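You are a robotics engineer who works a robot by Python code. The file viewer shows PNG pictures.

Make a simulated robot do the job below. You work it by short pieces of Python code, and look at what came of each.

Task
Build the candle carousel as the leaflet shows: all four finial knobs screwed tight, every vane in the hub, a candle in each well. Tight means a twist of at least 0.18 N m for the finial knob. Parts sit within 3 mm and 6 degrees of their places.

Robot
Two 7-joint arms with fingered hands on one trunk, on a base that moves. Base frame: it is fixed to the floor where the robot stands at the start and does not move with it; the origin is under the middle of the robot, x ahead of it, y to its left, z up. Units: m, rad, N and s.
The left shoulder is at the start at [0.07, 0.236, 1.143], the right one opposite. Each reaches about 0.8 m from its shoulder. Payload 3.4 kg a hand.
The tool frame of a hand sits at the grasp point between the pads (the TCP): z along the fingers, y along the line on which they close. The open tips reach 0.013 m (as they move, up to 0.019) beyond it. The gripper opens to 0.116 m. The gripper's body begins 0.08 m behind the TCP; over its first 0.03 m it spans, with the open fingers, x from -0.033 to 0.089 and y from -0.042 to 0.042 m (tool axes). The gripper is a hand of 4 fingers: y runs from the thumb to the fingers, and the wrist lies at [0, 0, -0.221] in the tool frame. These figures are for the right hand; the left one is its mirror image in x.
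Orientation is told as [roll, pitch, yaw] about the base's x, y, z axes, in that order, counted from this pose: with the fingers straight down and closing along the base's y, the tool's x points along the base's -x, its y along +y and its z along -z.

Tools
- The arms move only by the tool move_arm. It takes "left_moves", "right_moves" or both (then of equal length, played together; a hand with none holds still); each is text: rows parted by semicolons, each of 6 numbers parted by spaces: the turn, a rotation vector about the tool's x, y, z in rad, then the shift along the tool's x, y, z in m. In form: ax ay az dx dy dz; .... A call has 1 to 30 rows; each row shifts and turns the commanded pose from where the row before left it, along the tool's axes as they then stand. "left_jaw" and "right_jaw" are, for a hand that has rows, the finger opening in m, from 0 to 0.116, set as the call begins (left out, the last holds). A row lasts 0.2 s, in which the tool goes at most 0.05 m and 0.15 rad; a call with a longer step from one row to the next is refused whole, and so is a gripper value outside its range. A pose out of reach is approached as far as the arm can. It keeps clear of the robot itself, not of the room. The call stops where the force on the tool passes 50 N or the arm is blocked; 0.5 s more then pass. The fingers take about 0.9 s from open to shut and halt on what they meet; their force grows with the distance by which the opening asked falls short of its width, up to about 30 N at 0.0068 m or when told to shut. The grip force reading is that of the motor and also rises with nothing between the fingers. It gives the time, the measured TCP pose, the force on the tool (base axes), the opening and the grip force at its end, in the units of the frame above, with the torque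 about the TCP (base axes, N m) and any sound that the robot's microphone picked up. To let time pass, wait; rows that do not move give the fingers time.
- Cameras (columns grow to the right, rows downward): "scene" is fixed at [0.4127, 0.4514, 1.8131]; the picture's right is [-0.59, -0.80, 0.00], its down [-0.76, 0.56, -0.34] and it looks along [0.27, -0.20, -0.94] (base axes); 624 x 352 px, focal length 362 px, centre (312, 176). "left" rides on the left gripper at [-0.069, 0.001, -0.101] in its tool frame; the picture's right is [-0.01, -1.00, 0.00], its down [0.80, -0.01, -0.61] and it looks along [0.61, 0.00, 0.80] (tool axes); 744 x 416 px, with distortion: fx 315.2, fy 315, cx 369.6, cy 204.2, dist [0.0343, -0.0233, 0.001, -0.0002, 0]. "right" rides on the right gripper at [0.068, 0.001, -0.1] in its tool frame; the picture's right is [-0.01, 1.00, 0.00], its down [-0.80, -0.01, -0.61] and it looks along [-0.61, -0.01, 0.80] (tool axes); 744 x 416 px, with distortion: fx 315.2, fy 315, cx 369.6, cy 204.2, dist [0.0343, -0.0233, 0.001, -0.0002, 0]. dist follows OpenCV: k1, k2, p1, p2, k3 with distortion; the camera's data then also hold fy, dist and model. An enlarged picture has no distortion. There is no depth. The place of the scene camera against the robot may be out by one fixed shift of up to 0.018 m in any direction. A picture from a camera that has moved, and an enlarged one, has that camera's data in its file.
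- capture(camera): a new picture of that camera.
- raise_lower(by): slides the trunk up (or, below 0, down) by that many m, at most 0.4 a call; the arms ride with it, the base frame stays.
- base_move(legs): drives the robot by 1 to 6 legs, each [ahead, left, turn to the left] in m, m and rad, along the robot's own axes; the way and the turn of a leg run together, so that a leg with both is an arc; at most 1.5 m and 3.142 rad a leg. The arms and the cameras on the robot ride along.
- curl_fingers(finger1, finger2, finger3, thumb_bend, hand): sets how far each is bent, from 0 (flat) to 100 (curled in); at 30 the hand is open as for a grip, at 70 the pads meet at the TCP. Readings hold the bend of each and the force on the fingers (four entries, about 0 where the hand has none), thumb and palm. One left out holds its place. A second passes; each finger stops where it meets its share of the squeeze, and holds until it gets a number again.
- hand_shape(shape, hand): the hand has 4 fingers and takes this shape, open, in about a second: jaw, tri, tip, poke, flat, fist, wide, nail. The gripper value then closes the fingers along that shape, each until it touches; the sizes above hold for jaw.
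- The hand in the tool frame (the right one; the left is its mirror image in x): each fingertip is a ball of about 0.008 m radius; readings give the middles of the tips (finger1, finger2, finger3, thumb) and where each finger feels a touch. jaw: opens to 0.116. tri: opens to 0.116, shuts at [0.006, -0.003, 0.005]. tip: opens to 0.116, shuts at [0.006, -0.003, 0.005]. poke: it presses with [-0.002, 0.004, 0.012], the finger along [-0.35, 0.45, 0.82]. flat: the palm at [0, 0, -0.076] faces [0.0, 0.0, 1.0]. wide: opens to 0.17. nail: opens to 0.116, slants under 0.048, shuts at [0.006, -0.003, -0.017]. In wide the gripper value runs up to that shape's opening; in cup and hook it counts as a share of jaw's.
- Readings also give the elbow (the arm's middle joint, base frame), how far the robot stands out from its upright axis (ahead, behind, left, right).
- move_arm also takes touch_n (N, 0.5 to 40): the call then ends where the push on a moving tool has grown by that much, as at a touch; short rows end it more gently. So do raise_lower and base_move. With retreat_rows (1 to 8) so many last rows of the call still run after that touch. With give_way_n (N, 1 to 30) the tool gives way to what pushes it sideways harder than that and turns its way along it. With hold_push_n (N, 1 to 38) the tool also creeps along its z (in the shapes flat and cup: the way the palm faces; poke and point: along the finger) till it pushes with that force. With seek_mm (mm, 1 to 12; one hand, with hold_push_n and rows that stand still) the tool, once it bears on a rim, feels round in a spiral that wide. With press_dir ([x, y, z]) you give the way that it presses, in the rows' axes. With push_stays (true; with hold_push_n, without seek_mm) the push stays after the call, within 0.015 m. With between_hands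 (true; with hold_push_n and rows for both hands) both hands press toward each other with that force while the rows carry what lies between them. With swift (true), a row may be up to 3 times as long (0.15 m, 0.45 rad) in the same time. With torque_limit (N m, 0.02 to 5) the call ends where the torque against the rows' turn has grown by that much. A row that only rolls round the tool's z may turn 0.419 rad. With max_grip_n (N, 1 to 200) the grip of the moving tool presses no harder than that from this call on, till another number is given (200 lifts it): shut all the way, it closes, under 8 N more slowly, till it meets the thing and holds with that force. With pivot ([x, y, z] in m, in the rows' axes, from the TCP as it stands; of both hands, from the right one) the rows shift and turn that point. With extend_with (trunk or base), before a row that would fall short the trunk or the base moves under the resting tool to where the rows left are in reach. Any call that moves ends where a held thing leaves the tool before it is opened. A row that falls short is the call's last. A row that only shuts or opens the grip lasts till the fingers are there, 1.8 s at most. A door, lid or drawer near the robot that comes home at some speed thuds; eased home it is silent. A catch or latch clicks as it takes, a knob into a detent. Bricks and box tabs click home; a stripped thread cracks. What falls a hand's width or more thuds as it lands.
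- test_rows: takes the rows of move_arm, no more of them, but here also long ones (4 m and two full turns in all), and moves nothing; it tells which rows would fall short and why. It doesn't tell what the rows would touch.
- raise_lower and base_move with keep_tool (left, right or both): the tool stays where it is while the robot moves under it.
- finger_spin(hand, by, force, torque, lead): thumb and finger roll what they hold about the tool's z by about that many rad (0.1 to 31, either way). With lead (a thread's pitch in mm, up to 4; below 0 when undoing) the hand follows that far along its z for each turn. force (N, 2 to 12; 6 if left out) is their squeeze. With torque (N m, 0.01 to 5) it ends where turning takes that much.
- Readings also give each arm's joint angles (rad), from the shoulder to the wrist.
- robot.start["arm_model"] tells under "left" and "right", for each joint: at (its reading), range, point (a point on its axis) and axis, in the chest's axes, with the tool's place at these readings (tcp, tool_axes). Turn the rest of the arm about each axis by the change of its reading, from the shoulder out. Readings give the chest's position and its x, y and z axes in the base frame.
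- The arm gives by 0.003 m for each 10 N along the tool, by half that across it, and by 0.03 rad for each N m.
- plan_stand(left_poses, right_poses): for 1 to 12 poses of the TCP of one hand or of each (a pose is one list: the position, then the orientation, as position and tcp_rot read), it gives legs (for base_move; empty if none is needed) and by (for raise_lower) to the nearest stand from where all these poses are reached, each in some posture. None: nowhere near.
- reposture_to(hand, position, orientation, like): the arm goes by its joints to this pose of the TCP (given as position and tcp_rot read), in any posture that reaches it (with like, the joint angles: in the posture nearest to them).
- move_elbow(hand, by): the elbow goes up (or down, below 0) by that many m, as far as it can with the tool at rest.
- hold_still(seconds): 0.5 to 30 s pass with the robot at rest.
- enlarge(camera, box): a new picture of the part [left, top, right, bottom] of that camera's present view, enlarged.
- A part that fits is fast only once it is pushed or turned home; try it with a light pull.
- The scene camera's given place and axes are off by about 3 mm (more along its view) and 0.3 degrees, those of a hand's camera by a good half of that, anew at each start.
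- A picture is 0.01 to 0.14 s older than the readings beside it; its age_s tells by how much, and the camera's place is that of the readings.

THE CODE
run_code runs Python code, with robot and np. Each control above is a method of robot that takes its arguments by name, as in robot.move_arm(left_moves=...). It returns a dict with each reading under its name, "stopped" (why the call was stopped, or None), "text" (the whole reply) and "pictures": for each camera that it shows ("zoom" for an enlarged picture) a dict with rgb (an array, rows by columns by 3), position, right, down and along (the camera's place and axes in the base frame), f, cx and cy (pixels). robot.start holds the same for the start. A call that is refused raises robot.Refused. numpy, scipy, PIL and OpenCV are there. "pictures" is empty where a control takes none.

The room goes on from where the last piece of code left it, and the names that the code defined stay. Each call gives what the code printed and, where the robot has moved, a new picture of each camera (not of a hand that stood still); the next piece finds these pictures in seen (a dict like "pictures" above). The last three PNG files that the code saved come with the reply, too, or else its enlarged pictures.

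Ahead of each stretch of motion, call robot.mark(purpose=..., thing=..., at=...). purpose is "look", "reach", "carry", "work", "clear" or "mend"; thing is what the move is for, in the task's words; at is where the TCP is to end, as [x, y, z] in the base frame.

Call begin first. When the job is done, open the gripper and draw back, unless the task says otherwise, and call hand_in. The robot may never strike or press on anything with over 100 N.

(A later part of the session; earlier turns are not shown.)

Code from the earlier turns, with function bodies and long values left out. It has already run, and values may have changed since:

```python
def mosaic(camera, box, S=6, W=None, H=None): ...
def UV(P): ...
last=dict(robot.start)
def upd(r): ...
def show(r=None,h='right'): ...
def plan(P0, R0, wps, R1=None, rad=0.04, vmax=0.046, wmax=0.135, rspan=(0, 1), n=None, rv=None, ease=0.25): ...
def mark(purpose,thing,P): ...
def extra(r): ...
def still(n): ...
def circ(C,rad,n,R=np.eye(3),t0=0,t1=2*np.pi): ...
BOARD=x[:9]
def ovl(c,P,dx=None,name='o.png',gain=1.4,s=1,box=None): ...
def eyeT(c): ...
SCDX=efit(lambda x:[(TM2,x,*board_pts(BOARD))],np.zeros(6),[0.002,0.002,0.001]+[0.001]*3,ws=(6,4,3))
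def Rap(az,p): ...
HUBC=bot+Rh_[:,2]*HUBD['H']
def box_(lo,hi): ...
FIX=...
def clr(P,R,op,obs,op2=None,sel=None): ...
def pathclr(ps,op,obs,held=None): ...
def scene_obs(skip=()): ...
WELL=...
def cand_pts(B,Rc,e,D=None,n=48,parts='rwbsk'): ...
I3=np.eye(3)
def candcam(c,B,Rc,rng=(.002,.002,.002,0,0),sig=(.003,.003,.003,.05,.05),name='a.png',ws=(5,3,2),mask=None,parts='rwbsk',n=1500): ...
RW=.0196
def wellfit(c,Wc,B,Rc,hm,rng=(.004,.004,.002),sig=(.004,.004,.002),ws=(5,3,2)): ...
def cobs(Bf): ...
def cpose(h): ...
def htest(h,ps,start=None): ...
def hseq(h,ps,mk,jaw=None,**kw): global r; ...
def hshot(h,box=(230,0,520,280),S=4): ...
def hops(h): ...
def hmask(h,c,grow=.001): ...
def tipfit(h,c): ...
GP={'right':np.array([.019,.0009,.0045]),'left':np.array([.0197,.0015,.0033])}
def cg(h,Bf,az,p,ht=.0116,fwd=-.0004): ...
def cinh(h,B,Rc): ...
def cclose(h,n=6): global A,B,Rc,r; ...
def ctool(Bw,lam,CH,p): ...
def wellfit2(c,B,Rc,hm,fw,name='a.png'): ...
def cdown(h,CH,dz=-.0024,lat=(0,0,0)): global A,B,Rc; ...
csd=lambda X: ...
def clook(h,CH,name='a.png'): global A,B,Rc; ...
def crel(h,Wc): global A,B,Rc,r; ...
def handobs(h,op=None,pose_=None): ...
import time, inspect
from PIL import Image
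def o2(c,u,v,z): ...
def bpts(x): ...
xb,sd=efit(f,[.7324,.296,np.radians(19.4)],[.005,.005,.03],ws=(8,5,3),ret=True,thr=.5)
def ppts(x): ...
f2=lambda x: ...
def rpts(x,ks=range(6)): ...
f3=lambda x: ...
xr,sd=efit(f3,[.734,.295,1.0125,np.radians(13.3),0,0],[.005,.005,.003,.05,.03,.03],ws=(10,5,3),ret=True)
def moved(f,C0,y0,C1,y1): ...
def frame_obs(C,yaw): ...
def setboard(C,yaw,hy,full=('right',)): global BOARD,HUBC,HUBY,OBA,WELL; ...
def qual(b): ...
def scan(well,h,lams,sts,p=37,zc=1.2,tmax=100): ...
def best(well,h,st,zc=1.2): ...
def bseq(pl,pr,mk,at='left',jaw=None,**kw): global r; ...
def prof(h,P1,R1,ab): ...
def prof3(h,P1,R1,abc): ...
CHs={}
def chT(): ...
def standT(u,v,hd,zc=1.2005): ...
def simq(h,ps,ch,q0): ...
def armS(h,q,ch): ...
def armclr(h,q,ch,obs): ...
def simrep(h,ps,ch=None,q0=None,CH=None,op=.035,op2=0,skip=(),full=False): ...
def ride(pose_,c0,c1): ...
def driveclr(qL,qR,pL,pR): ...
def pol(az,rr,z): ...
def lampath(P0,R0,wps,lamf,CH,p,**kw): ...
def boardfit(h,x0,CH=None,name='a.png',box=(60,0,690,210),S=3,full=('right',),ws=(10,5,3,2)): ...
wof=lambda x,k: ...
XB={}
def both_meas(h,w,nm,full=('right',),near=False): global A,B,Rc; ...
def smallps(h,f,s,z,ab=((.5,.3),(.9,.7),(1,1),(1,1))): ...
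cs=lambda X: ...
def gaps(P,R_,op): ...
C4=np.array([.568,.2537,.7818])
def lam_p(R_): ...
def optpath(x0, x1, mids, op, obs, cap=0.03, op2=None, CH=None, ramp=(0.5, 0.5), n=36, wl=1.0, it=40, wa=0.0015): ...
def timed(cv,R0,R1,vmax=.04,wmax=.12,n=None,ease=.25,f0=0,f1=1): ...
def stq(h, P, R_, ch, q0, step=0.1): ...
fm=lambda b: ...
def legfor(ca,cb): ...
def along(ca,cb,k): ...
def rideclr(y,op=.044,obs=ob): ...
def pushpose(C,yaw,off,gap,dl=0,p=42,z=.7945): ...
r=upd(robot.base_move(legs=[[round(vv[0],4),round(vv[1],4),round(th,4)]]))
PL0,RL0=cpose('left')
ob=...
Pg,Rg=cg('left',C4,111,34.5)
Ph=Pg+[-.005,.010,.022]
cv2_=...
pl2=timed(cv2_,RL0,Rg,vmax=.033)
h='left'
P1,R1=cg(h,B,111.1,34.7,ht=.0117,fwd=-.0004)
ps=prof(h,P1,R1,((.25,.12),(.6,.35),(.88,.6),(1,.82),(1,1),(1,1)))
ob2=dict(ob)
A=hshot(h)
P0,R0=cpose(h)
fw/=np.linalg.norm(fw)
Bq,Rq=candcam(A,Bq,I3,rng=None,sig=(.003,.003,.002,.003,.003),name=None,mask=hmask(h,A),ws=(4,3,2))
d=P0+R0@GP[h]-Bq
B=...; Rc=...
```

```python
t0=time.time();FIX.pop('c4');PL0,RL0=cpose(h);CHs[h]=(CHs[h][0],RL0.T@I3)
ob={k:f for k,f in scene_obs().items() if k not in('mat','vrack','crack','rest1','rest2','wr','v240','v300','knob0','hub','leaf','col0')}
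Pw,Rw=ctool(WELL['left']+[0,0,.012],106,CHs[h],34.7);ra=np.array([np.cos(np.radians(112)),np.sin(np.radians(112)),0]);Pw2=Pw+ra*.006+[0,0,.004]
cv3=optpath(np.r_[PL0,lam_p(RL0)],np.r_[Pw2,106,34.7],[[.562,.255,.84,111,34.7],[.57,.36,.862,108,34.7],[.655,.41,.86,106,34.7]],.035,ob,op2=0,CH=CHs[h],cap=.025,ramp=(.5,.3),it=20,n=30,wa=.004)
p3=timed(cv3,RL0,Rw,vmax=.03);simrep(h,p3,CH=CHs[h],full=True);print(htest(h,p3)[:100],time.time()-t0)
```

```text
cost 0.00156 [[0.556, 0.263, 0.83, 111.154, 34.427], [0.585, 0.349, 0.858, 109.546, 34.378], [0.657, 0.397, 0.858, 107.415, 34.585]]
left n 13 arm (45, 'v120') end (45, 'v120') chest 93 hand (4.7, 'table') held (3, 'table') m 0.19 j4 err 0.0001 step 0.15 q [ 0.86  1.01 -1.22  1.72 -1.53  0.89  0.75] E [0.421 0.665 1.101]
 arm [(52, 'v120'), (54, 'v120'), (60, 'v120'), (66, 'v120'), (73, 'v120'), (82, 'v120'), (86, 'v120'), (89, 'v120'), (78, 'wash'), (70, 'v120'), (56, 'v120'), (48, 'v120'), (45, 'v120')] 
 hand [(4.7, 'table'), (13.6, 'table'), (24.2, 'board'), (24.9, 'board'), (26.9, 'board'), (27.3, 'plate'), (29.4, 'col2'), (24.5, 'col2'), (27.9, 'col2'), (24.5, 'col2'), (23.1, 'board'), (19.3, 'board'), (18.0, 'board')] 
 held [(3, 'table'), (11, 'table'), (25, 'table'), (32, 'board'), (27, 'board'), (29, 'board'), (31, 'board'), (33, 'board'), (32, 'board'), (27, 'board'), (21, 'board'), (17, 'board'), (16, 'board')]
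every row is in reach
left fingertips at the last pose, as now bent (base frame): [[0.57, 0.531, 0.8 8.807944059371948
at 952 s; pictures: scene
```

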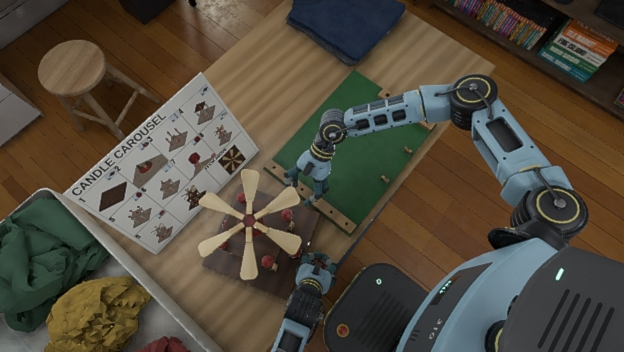

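```python
hseq(h,p3,('carry','candle'));print(r['stopped'])
FULL=('right','near','far')
def meas3(h,w,nm='a.png',rng=(.004,.004,.003),near=False):
    global A,B,Rc,fw
    A=hshot(h,(230,0,520,250));P0,R0=cpose(h);hm=hmask(h,A);B,Rc=candcam(A,P0+R0@CHs[h][0],R0@CHs[h][1],rng=(.001,.001,.001,.03,.03),name=None,mask=hm);ch=cinh(h,B,Rc)
    fw=R0[:,2]*[1,1,0];fw/=np.linalg.norm(fw);sd_=np.cross(fw,[0,0,1])
    if near: Wn=wellfit2(A,B,Rc,hm,fw,'b.png');Pw=circ(Wn,RW,50)[0][:0]
    else: Wn,Pw=wellfit(A,WELL[w],B,Rc,hm,rng,(.004,.004,.002))
    x0=BOARD[:4].copy();x0[:3]+=Wn-wof(x0,w);XB[h]=boardfit(h,x0,ch,None,full=FULL,ws=(8,4,2));Wb=wof(XB[h],w)
    Image.fromarray(ovl(A,np.r_[Pw,cand_pts(B,Rc,eyeT(A))[0]],None,None,gain=1.8,s=1.6,box=[180,80,980,780])).save(nm)
    for n_,W_ in(('board',Wb),('rim',Wn)):
        d=B-W_;print(h,n_,'foot - well mm: forward %.2f right %.2f up %.2f'%(d@fw*1000,d@sd_*1000,d[2]*1000),'| lean fwd %.1f right %.1f'%(np.degrees(Rc[:,2]@fw),np.degrees(Rc[:,2]@sd_)))
    return Wb,Wn,ch
Wb,Wn,ch=meas3(h,'left')
```

```text
left uvz [0.7025 0.3829 0.8451] rpy [  0.1  34.2 106.1] w 0.0229 gf 6.3 F [ 0.3 -0.7 -0.2] M [0.0, -0.01, -0.03] ff [6.2, 0.1, 0.0, 0.0, 6.1, 0.0] q [ 0.86  1.02 -1.23  1.74 -1.55  0.9   0.77] zc 1.2032 t 955.4 stop None
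  >> left_touch: [[-0.0194, 0.0207, 0.0054], -, -, [-0.0186, -0.0169, 0.0048]]
None
efit n 101 inl 73 med 0.59
candle [0.7    0.3946 0.8185] axis [ 0.009 -0.008  1.   ] sd [0.05 0.15 0.1  2.35 2.38]
pinch - candle axis mm: forward -0.41 side 1.88 height 11.39 tilt 34.9 roll 0.4
efit n 52 inl 36 med 0.67
well [0.7037 0.3895 0.8009] sd [0.08 0.22 0.23]
efit n 108 inl 86 med 0.37
left board [0.7354 0.297  0.8013 0.3318] yaw 19.01 sd [0.07 0.07 0.06 0.59]
left board foot - well mm: forward -5.61 right 1.97 up 17.23 | lean fwd 0.6 right -0.4
left rim foot - well mm: forward -5.86 right 2.11 up 17.63 | lean fwd 0.6 right -0.4
at 955 s; pictures: scene, left, a.png
```

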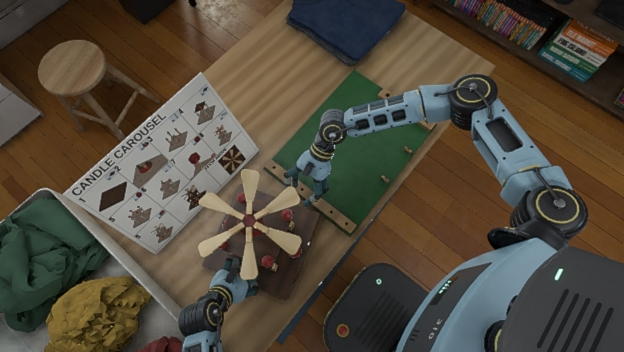

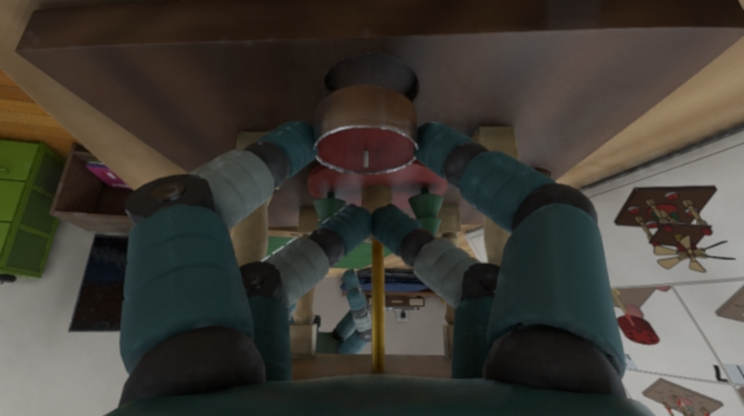

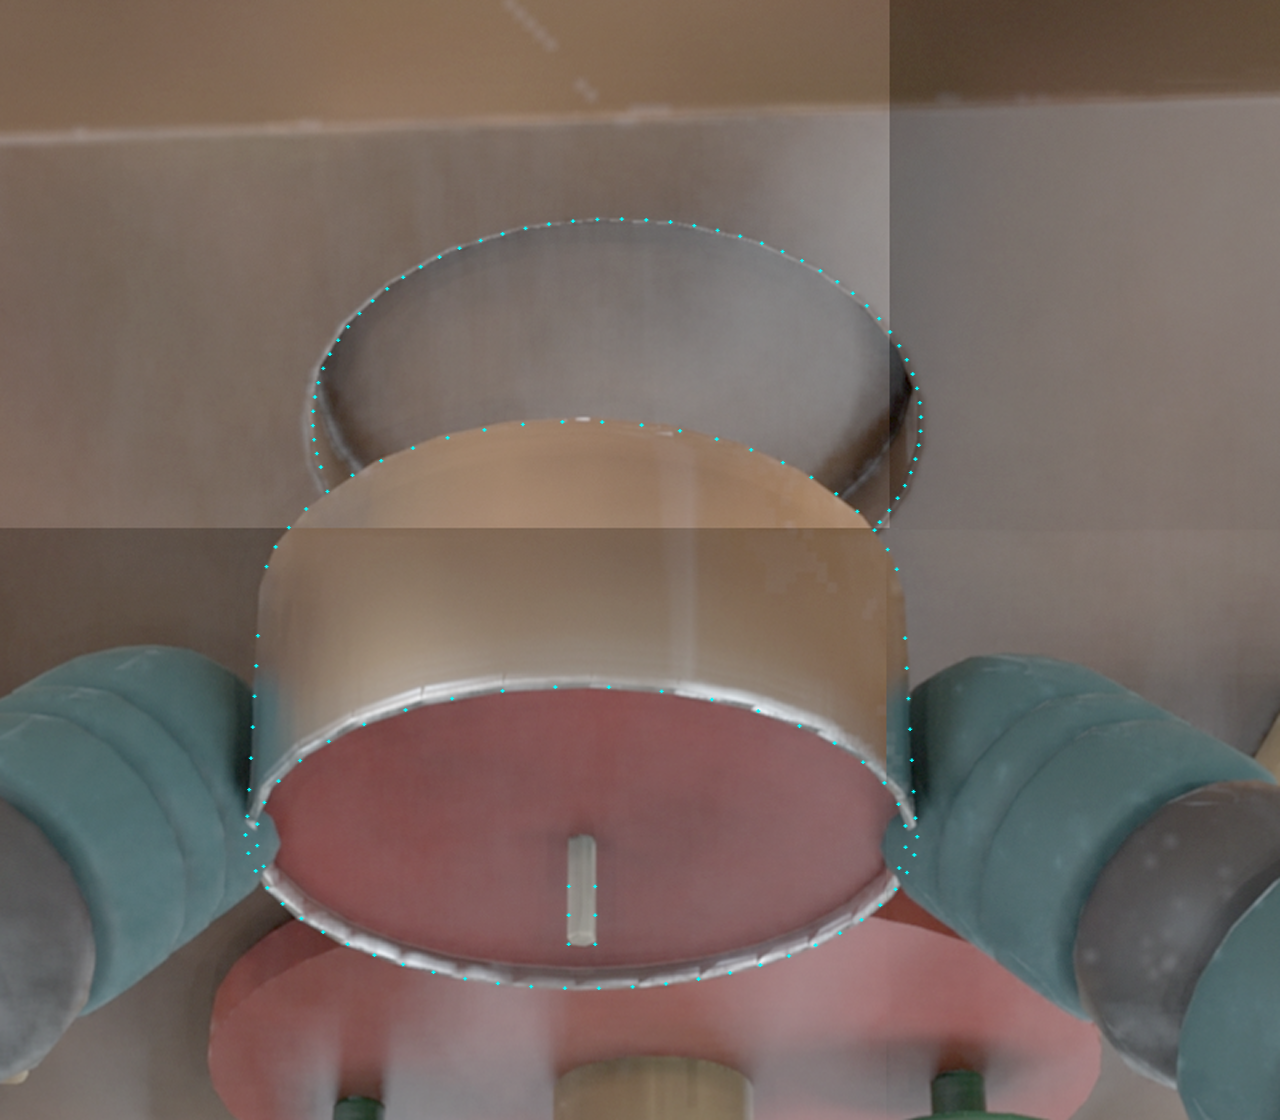

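```python
CHs[h]=ch;hseq(h,smallps(h,6.4,-1.9,-15.3,((.3,.15),(.7,.42),(.95,.72),(1,.92),(1,1),(1,1))),('carry','candle'),touch_n=3);print(r['stopped'])
Wb,Wn,ch=meas3(h,'left',near=True)
```

```text
left uvz [0.7079 0.3782 0.8296] rpy [  0.   34.2 106.1] w 0.0229 gf 5.9 F [ 0.1 -0.5  0.4] M [0.04, 0.02, 0.01] ff [6.1, 0.0, 0.1, 0.0, 6.2, 0.0] q [ 0.85  0.98 -1.24  1.69 -1.56  0.88  0.76] zc 1.2032 t 956.8 stop None
  >> left_touch: [[-0.0192, 0.0207, 0.0046], -, -, [-0.0181, -0.0172, 0.005]]
None
efit n 100 inl 75 med 0.55
candle [0.7033 0.39   0.8054] axis [ 0.009 -0.007  1.   ] sd [0.05 0.15 0.09 2.26 2.39]
pinch - candle axis mm: forward -0.31 side 1.87 height 11.31 tilt 34.9 roll 0.4
[(1361, np.float64(1.0), np.float64(-1.0), np.float64(3.0)), (1355, np.float64(0.5), np.float64(-1.0), np.float64(3.5)), (1341, np.float64(1.5), np.float64(-1.0), np.float64(2.5)), (1341, np.float64(0.5), np.float64(-1.0), np.float64(3.3))]
efit n 54 inl 51 med 0.35
candle foot - well mm: forward 0.24 right -1.01 up 3.65 [0.06 0.24 0.22]
efit n 82 inl 64 med 0.45
left board [0.7338 0.2981 0.8026 0.3335] yaw 19.11 sd [0.09 0.08 0.06 0.72]
left board foot - well mm: forward 1.16 right -1.39 up 2.88 | lean fwd 0.5 right -0.4
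left rim foot - well mm: forward 0.24 right -1.01 up 3.65 | lean fwd 0.5 right -0.4
at 957 s; pictures: scene, left, b.png, a.png
```

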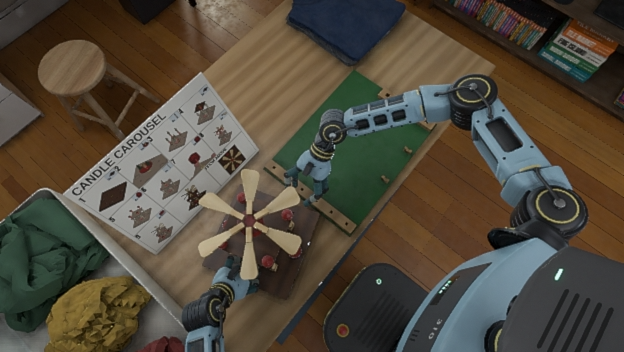

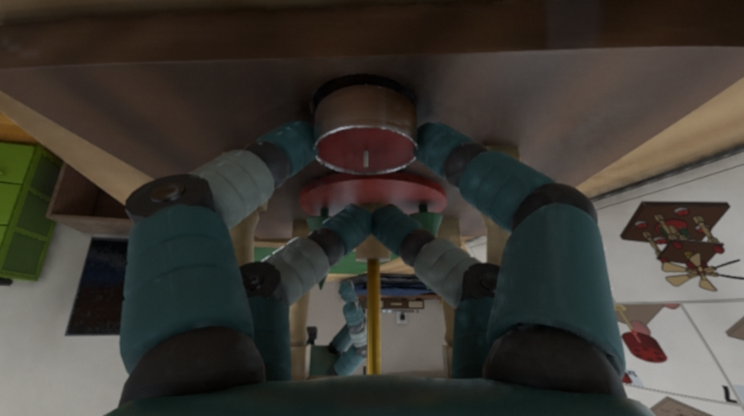

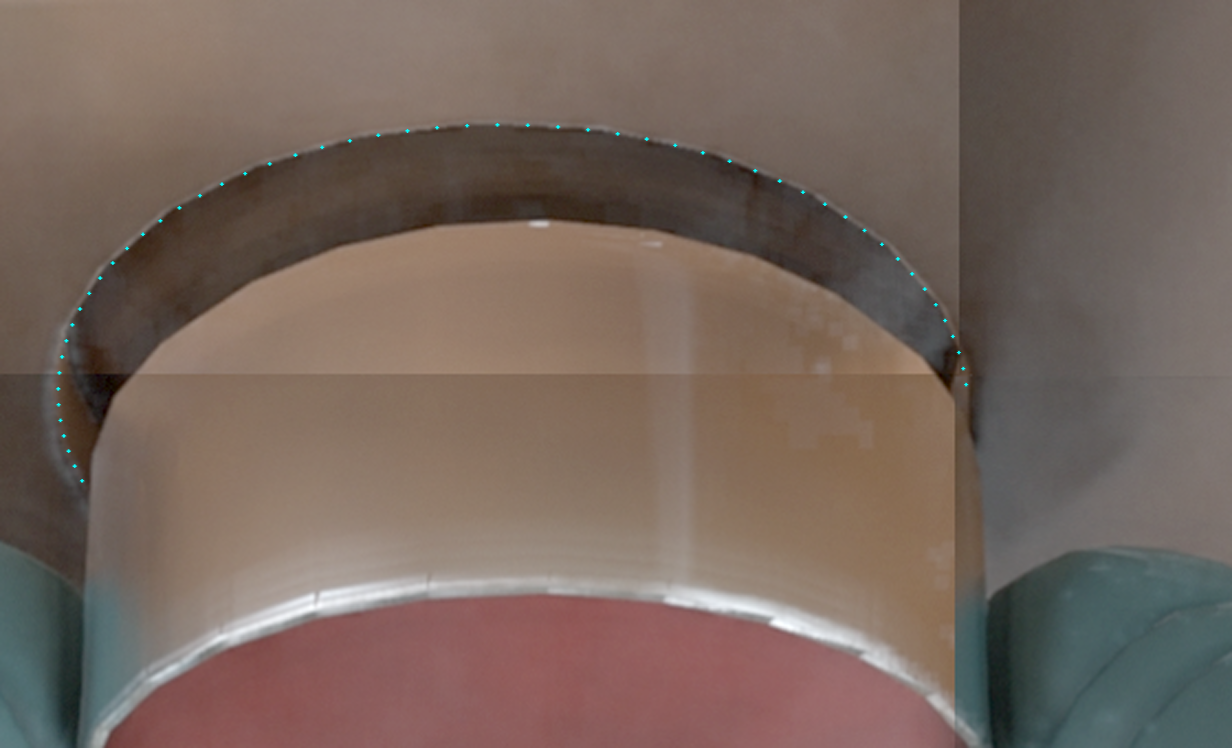

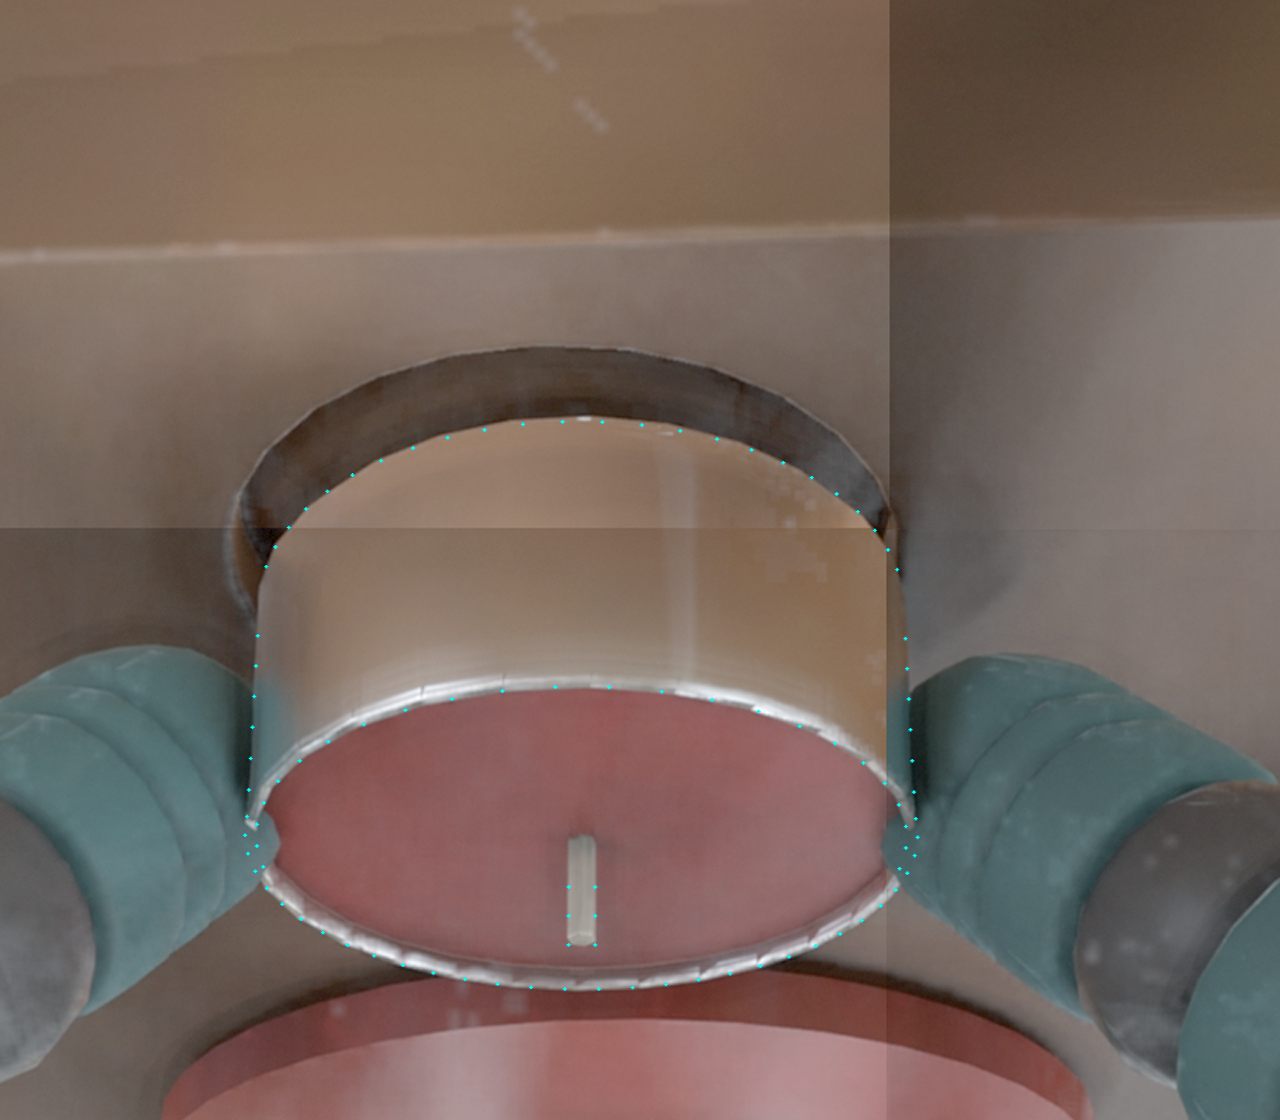

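```python
hseq(h,smallps(h,0,1.2,-2.5,((.7,.3),(1,.7),(1,1),(1,1))),('carry','candle'),touch_n=3);print(r['stopped'])
Wb,Wn,ch=meas3(h,'left',near=True)
```

```text
left uvz [0.706  0.3778 0.8284] rpy [  0.   34.2 106.1] w 0.0229 gf 5.8 F [-1.   0.1 -0.7] M [-0.03, 0.02, 0.03] ff [6.2, 0.0, 0.1, 0.1, 6.2, 0.0] q [ 0.84  0.98 -1.24  1.69 -1.57  0.87  0.76] zc 1.2032 t 957.8 stop None
  >> left_touch: [[-0.0182, 0.0207, 0.0051], -, -, [-0.0183, -0.0171, 0.005]]
None
efit n 102 inl 73 med 0.66
candle [0.7028 0.3903 0.8003] axis [ 0.008 -0.009  1.   ] sd [0.05 0.14 0.09 2.31 2.51]
pinch - candle axis mm: forward -0.31 side 1.88 height 11.31 tilt 34.9 roll 0.4
[(1349, np.float64(1.5), np.float64(0.3), np.float64(-0.8)), (1340, np.float64(2.0), np.float64(0.5), np.float64(-1.0)), (1312, np.float64(1.0), np.float64(0.3), np.float64(-0.2)), (1294, np.float64(1.0), np.float64(0.3), np.float64(0.0))]
efit n 55 inl 46 med 0.47
candle foot - well mm: forward 1.39 right 0.48 up -0.54 [0.07 0.19 0.18]
efit n 78 inl 68 med 0.32
left board [0.7348 0.2981 0.8    0.3325] yaw 19.05 sd [0.1  0.08 0.06 0.72]
left board foot - well mm: forward 0.52 right 0.18 up 0.25 | lean fwd 0.6 right -0.3
left rim foot - well mm: forward 1.39 right 0.48 up -0.54 | lean fwd 0.6 right -0.3
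at 958 s; pictures: scene, b.png, a.png
```

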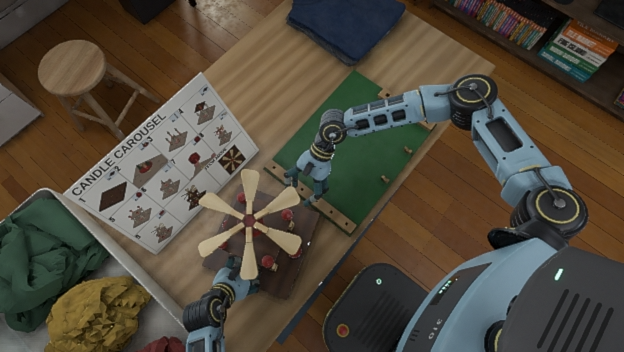

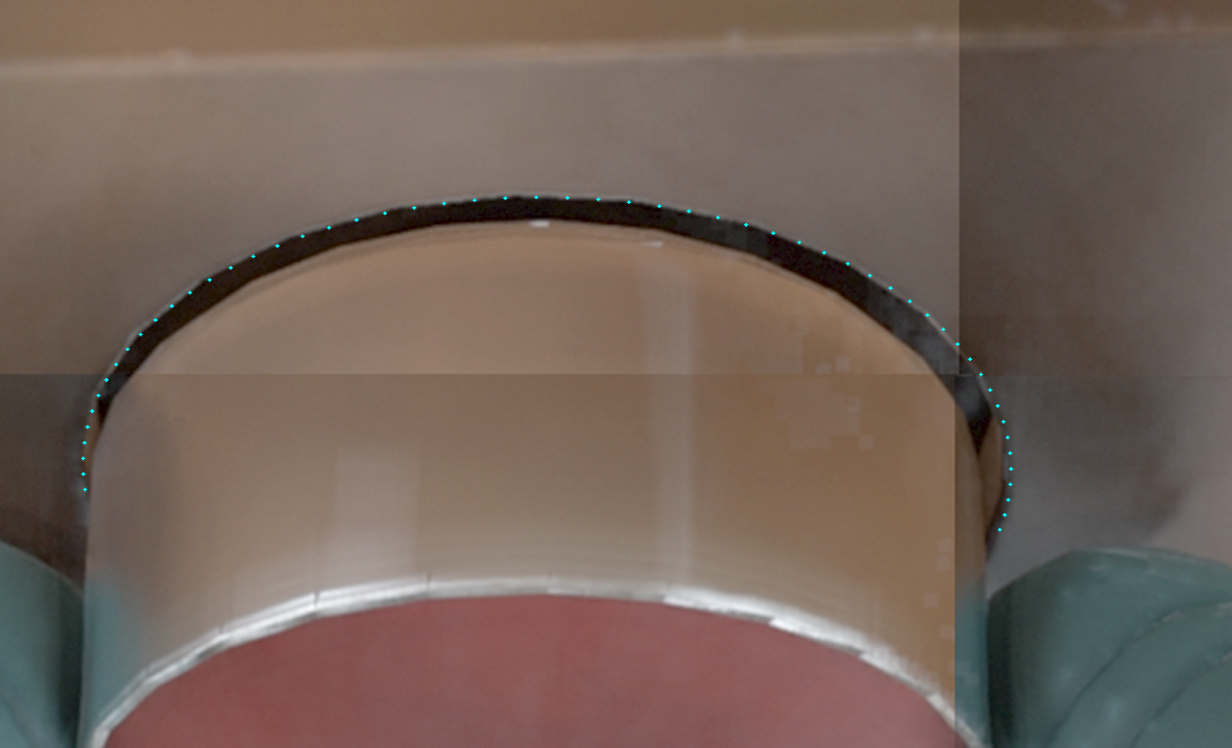

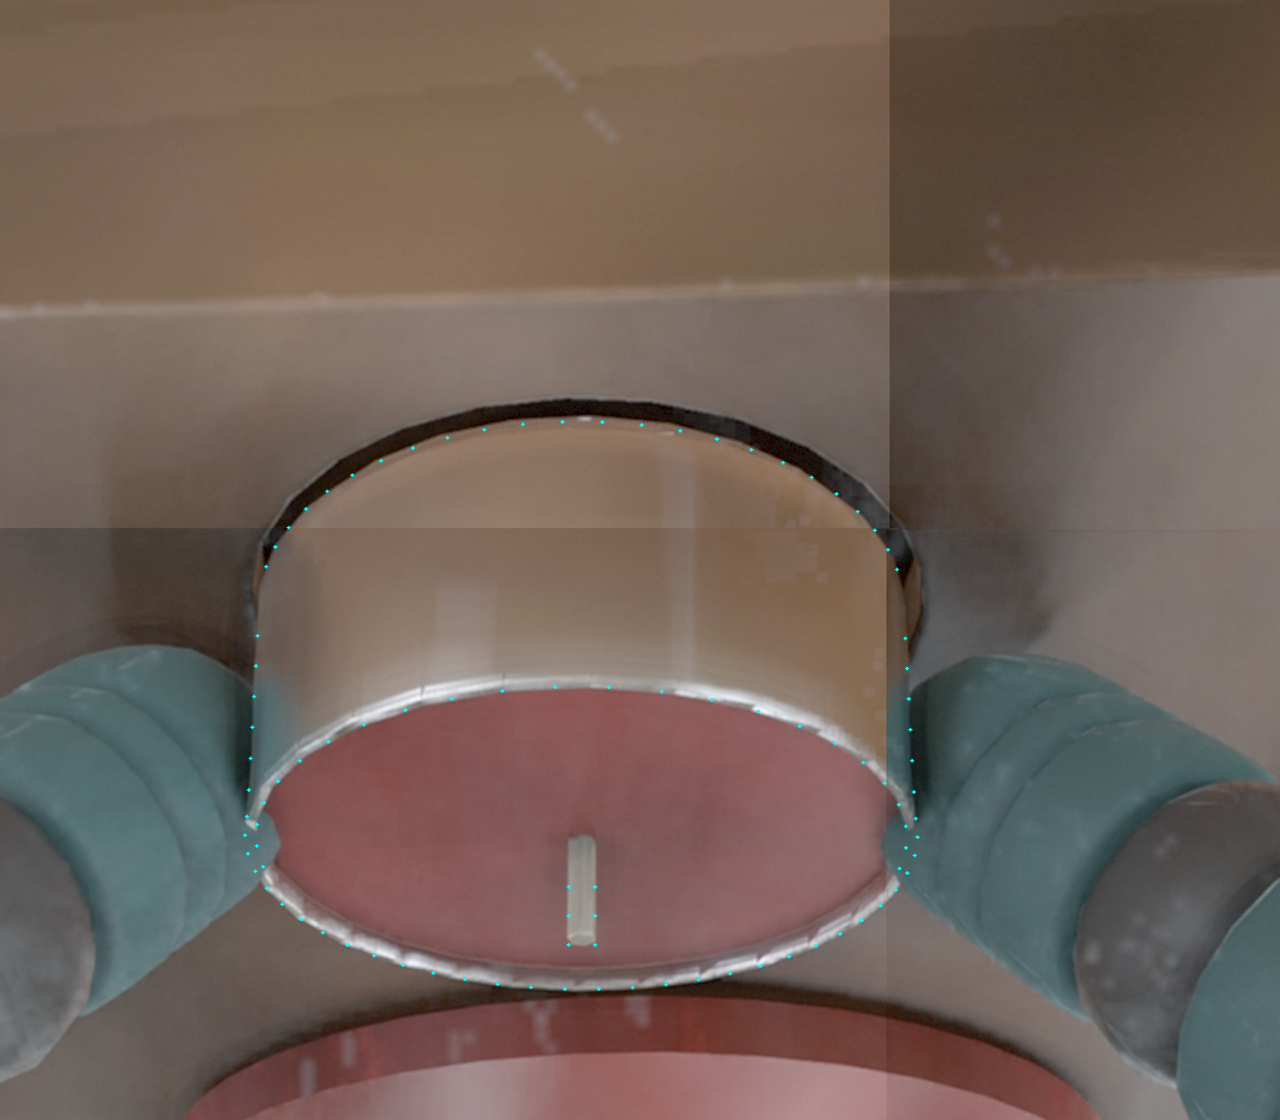

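```python
hseq(h,smallps(h,.15,-.25,-1.2,((.8,.2),(1,.6),(1,1),(1,1))),('carry','candle'),touch_n=3);print(r['stopped'])
A=hshot(h,(230,0,520,250));P0,R0=cpose(h);B,Rc=candcam(A,P0+R0@CHs[h][0],R0@CHs[h][1],rng=(.0005,.001,.0005,.05,.05),name=None,parts='rwsk',mask=hmask(h,A));cinh(h,B,Rc)
Image.fromarray(ovl(A,HUBC[None]-9,None,None,gain=1.8,s=1.6,box=[180,180,980,780])).save('a.png')
print(clr(P0,R0,.046,{k:f for k,f in scene_obs().items() if k not in('board','table')}))
```

```text
left uvz [0.7073 0.3774 0.8271] rpy [ -0.1  34.1 106.1] w 0.0229 gf 6.1 F [-0.8  0.1  1.8] M [0.04, 0.03, -0.02] ff [7.2, 0.0, 0.1, 0.0, 7.6, 0.1] q [ 0.84  0.98 -1.24  1.69 -1.57  0.87  0.76] zc 1.2032 t 958.8 stop None
  >> left_touch: [[-0.0191, 0.0211, 0.006], -, -, [-0.0185, -0.0185, 0.0061]]
None
efit n 68 inl 58 med 0.58
candle [0.7029 0.3892 0.8013] axis [ 0.009 -0.009  1.   ] sd [0.09 0.26 0.15 2.77 2.78]
pinch - candle axis mm: forward -0.36 side 1.87 height 11.31 tilt 34.9 roll 0.3
{'col1': 8.6, 'col2': 10.7, 'turn': 20.5, 'plate': 28.2}
at 959 s; pictures: scene, a.png
```

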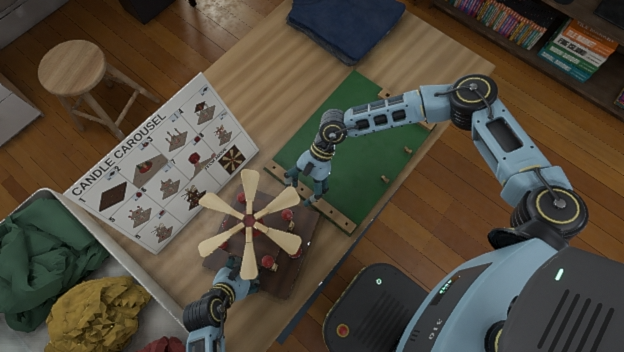

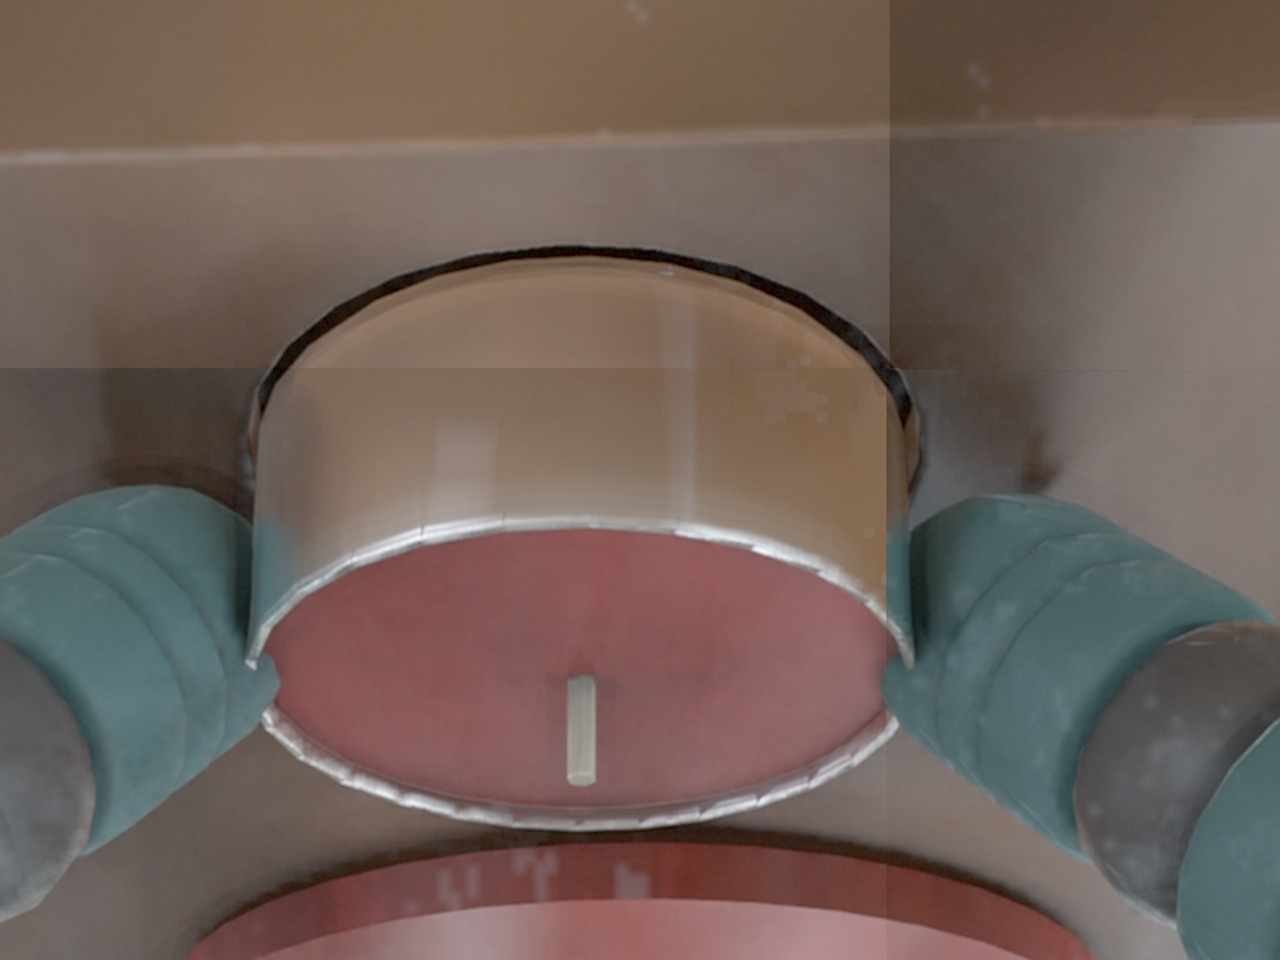

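```python
B0_=B.copy();mark('clear','candle',P0);r=upd(robot.move_arm(left_moves=still(3),left_jaw=.047));print(r['stopped']);show(h=h);extra(r);print(hops(h))
A=hshot(h,(230,0,520,250));B,Rc=candcam(A,B0_-[0,0,.003],I3,rng=(.003,.003,.003,.13,.13),name=None,parts='rwk',mask=hmask(h,A),n=3000);print('dropped by',((B-B0_)*1000).round(2));cinh(h,B,Rc)
Image.fromarray(ovl(A,cand_pts(B,Rc,eyeT(A),parts='rwk')[0],None,None,gain=1.8,s=1.4,box=[100,180,1060,960])).save('a.png')
```

```text
None
left uvz [0.7073 0.377  0.8266] rpy [ -0.   34.3 106.2] w 0.0383 gf 0.0 F [-0.6 -0.2  0.2] M [0.01, 0.0, 0.02] ff [0.5, 0.0, 0.0, 0.1, 0.5, 0.1] q [ 0.84  0.98 -1.24  1.68 -1.57  0.87  0.76] zc 1.2032 t 960.8 stop None
  >> left_touch: [[-0.0193, 0.0196, 0.0036], -, -, [-0.024, -0.0296, 0.0126]]
  >> right_mean force: [-0.15, 0.11, -0.05]
(np.float64(0.0383), np.float64(0.0291))
efit n 73 inl 67 med 0.45
candle [0.7039 0.3899 0.7978] axis [0.003 0.005 1.   ] sd [0.07 0.2  0.12 2.64 2.56]
dropped by [ 1.    0.62 -3.49]
pinch - candle axis mm: forward 0.46 side 0.81 height 14.57 tilt 34.1 roll 0.2
at 961 s; pictures: scene, left, a.png
```

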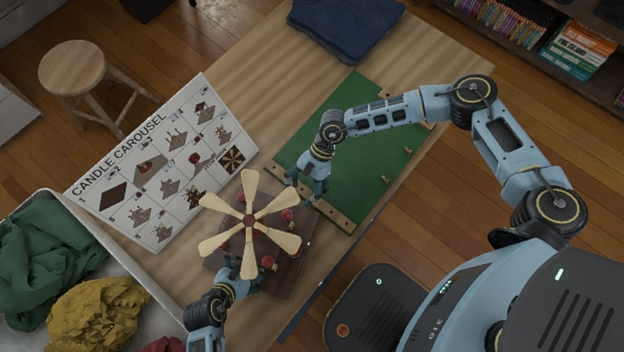

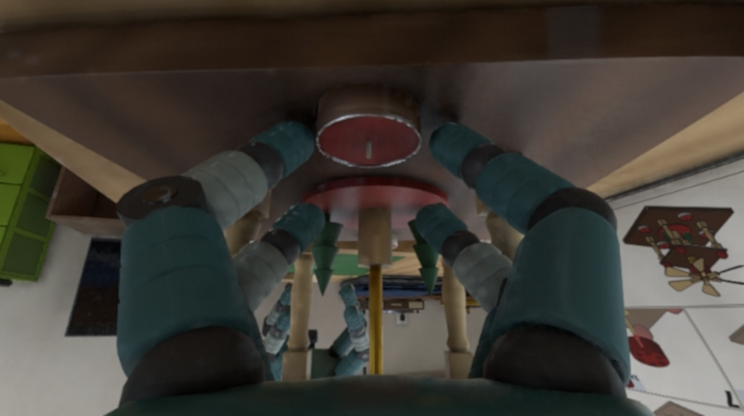

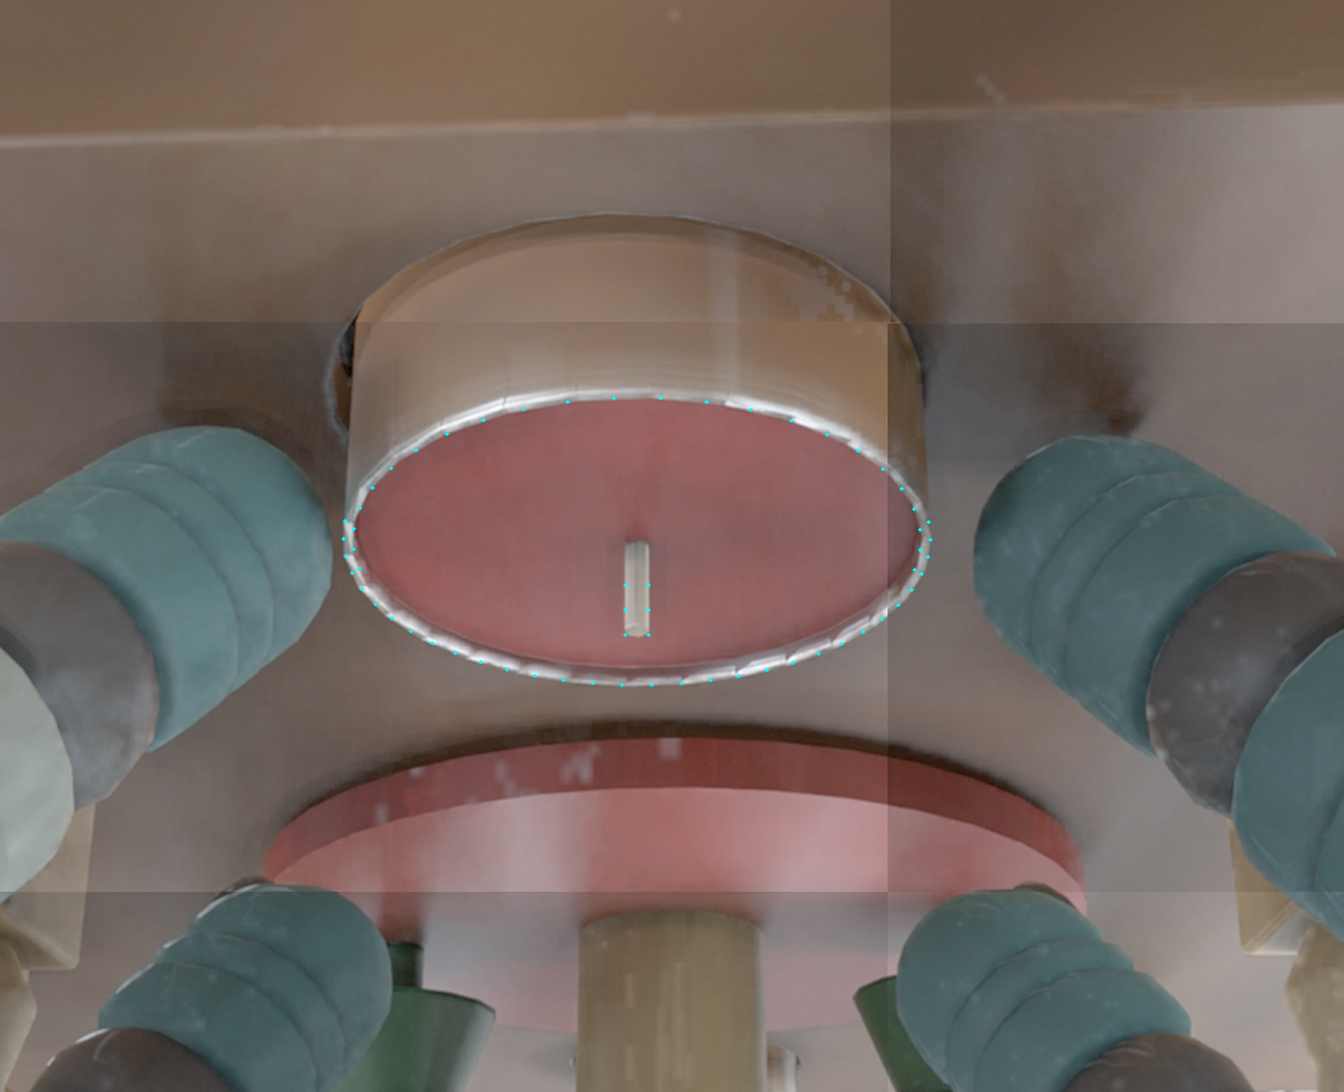

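```python
t0=time.time();setboard([.7348,.2975],np.radians(19.25),xr[3],full=('right','near','far','left'));o=scene_obs()
hshot('left',(300,100,440,180));PL0,RL0=cpose('left');hshot('right',(300,100,440,180));PR0,RR0=cpose('right')
ob={k:f for k,f in o.items() if k not in('mat','vrack','crack','rest1','rest2','wr','v240','v300','knob0','hub','leaf','col0','wf')}
yE=np.array([.625,.55,1.0,100,28.]);RE=Rap(100,-28)
cv4=optpath(np.r_[PL0,lam_p(RL0)],yE,[[.703,.39,.845,106,34],[.68,.435,.895,104,32]],.047,ob,ramp=(.35,.4),it=15,n=24,wa=.004)
pl=timed(cv4,RL0,RE,vmax=.033,n=11);pl=[(P+[0,0,.002*max(0,1-i/4)],R_) for i,(P,R_) in enumerate(pl)];simrep('left',pl,op=.047,op2=None,full=True);print([((P-PL0)*1000).round(1).tolist() for P,R_ in pl[:4]])
Pp,Rp=pushpose(BOARD,BOARD[3],-.045,.0145,-15,38,.799);Pq=Pp+[0,-.004,.02];pr=plan(PR0,RR0,[Pq],Rp,n=len(pl));simrep('right',pr,op=.044,op2=None,full=True);simrep('right',pr,op=.0,op2=None);print(Pp,PR0,time.time()-t0)
```

```text
cost 0.00153 [[0.701, 0.392, 0.844, 105.828, 33.093], [0.68, 0.437, 0.895, 104.406, 30.412]]
left n 11 arm (37, 'v120') end (211, 'wash') chest 236 hand (5.3, 'wl') held  m 0.57 j4 err 0.0001 step 0.08 q [ 1.    1.6  -1.04  1.92 -1.13  1.31  0.43] E [0.31  0.72  1.207]
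 arm [(37, 'v120'), (49, 'v120'), (72, 'v120'), (98, 'wash'), (117, 'wash'), (138, 'wash'), (159, 'wash'), (179, 'wash'), (197, 'wash'), (207, 'wash'), (211, 'wash')] 
 hand [(5.3, 'wl'), (15.1, 'wl'), (30.1, 'basket'), (36.8, 'wash'), (29.9, 'wash'), (39.7, 'wash'), (59.4, 'wash'), (61.1, 'wash'), (55.3, 'wash'), (55.0, 'wash'), (55.8, 'wash')] 
 held 
[[-1.3, 3.9, 6.0], [-5.4, 15.5, 17.6], [-13.1, 33.8, 37.4], [-22.7, 53.4, 59.6]]
right n 11 arm (89, 'v240') end (89, 'v240') chest 220 hand (10.8, 'board') held  m 0.85 j3 err 0.0002 step 0.02 q [ 1.25  0.6  -1.71  1.31 -1.08  0.85  0.34] E [ 0.527 -0.153  1.123]
 arm [(110, 'v240'), (109, 'v240'), (106, 'v240'), (103, 'v240'), (100, 'v240'), (97, 'v240'), (95, 'v240'), (92, 'v240'), (90, 'v240'), (89, 'v240'), (89, 'v240')] 
 hand [(38.0, 'vrack'), (35.8, 'vrack'), (32.2, 'vrack'), (28.3, 'vrack'), (24.5, 'vrack'), (21.1, 'vrack'), (18.1, 'vrack'), (15.7, 'vrack'), (13.5, 'vrack'), (11.5, 'board'), (10.8, 'board')] 
 held 
right n 11 arm (89, 'v240') end (89, 'v240') chest 220 hand (13.0, 'vrack') held  m 0.85 j3 err 0.0002 step 0.02 q [ 1.25  0.6  -1.71  1.31 -1.08  0.85  0.34] E [ 0.527 -0.153  1.123]
[0.7374 0.1634 0.8138] [0.7247 0.1403 0.867 ] 8.315416097640991
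at 961 s; pictures: 5183_zoom.png, 5185_zoom.png
```

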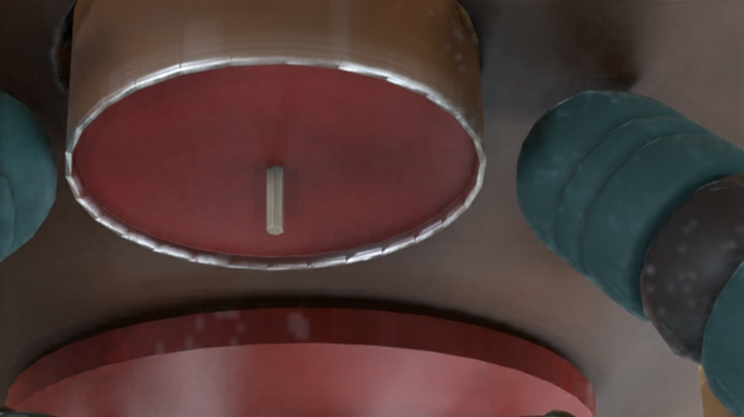

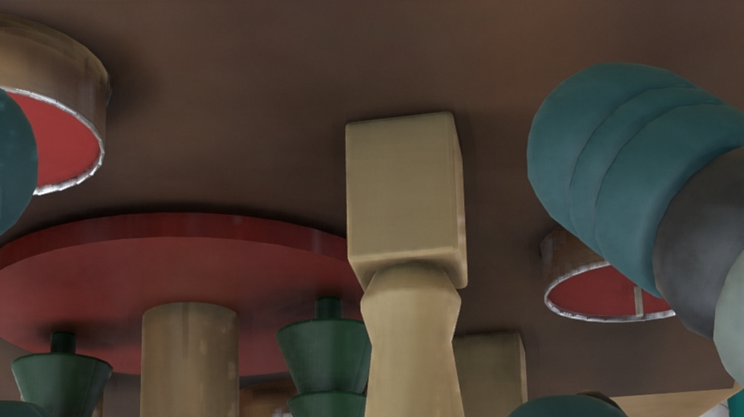

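```python
FIX['wash']=box_([.52,.60,.78],[1.2,1.,.95]);ob['wash']=FIX['wash'];yE=np.array([.625,.545,1.01,100,26.]);RE=Rap(100,-26)
cv4=optpath(np.r_[PL0,lam_p(RL0)],yE,[[.701,.392,.844,106,33],[.68,.43,.90,104,29]],.047,ob,ramp=(.35,.4),it=15,n=24,wa=.003)
pl=timed(cv4,RL0,RE,vmax=.033,n=12);pl=[(P+[0,0,.002*max(0,1-i/4)],R_) for i,(P,R_) in enumerate(pl)];simrep('left',pl,op=.047,op2=None,full=True)
hseq('left',pl,('clear','candle'));print(r['stopped'])
SC=mosaic('scene',[180,150,350,310],S=6);SC['kind']='scene';SC['dx']=SCDX
ovl(SC,np.r_[bpts(xb)[0],rpts(xr)[0]],SCDX,'a.png',gain=1.5);
```

```text
cost 0.00158 [[0.701, 0.393, 0.844, 105.891, 32.728], [0.68, 0.434, 0.899, 104.716, 28.255]]
left n 12 arm (36, 'v120') end (205, 'wash') chest 235 hand (5.0, 'wl') held  m 0.55 j4 err 0.0001 step 0.07 q [ 1.05  1.58 -1.04  1.95 -1.16  1.36  0.49] E [0.314 0.72  1.205]
 arm [(36, 'v120'), (46, 'v120'), (63, 'wash'), (82, 'wash'), (102, 'wash'), (122, 'wash'), (142, 'wash'), (161, 'wash'), (179, 'wash'), (194, 'wash'), (203, 'wash'), (205, 'wash')] 
 hand [(5.0, 'wl'), (12.7, 'wl'), (26.7, 'col2'), (40.5, 'plate'), (32.3, 'wash'), (30.7, 'wash'), (42.0, 'wash'), (60.5, 'wash'), (58.4, 'wash'), (52.1, 'wash'), (50.5, 'wash'), (50.5, 'wash')] 
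 held 
left uvz [0.6257 0.547  1.0068] rpy [  0.   26.6 100.1] w 0.0474 gf 0.0 F [-0.4  0.1 -0.5] M [0.01, 0.02, 0.02] ff [0.0, 0.1, 0.0, 0.0, 0.1, 0.1] q [ 1.01  1.6  -1.01  1.96 -1.15  1.34  0.48] zc 1.2038 t 964.4 stop None
None
at 964 s; pictures: scene, left, a.png
```

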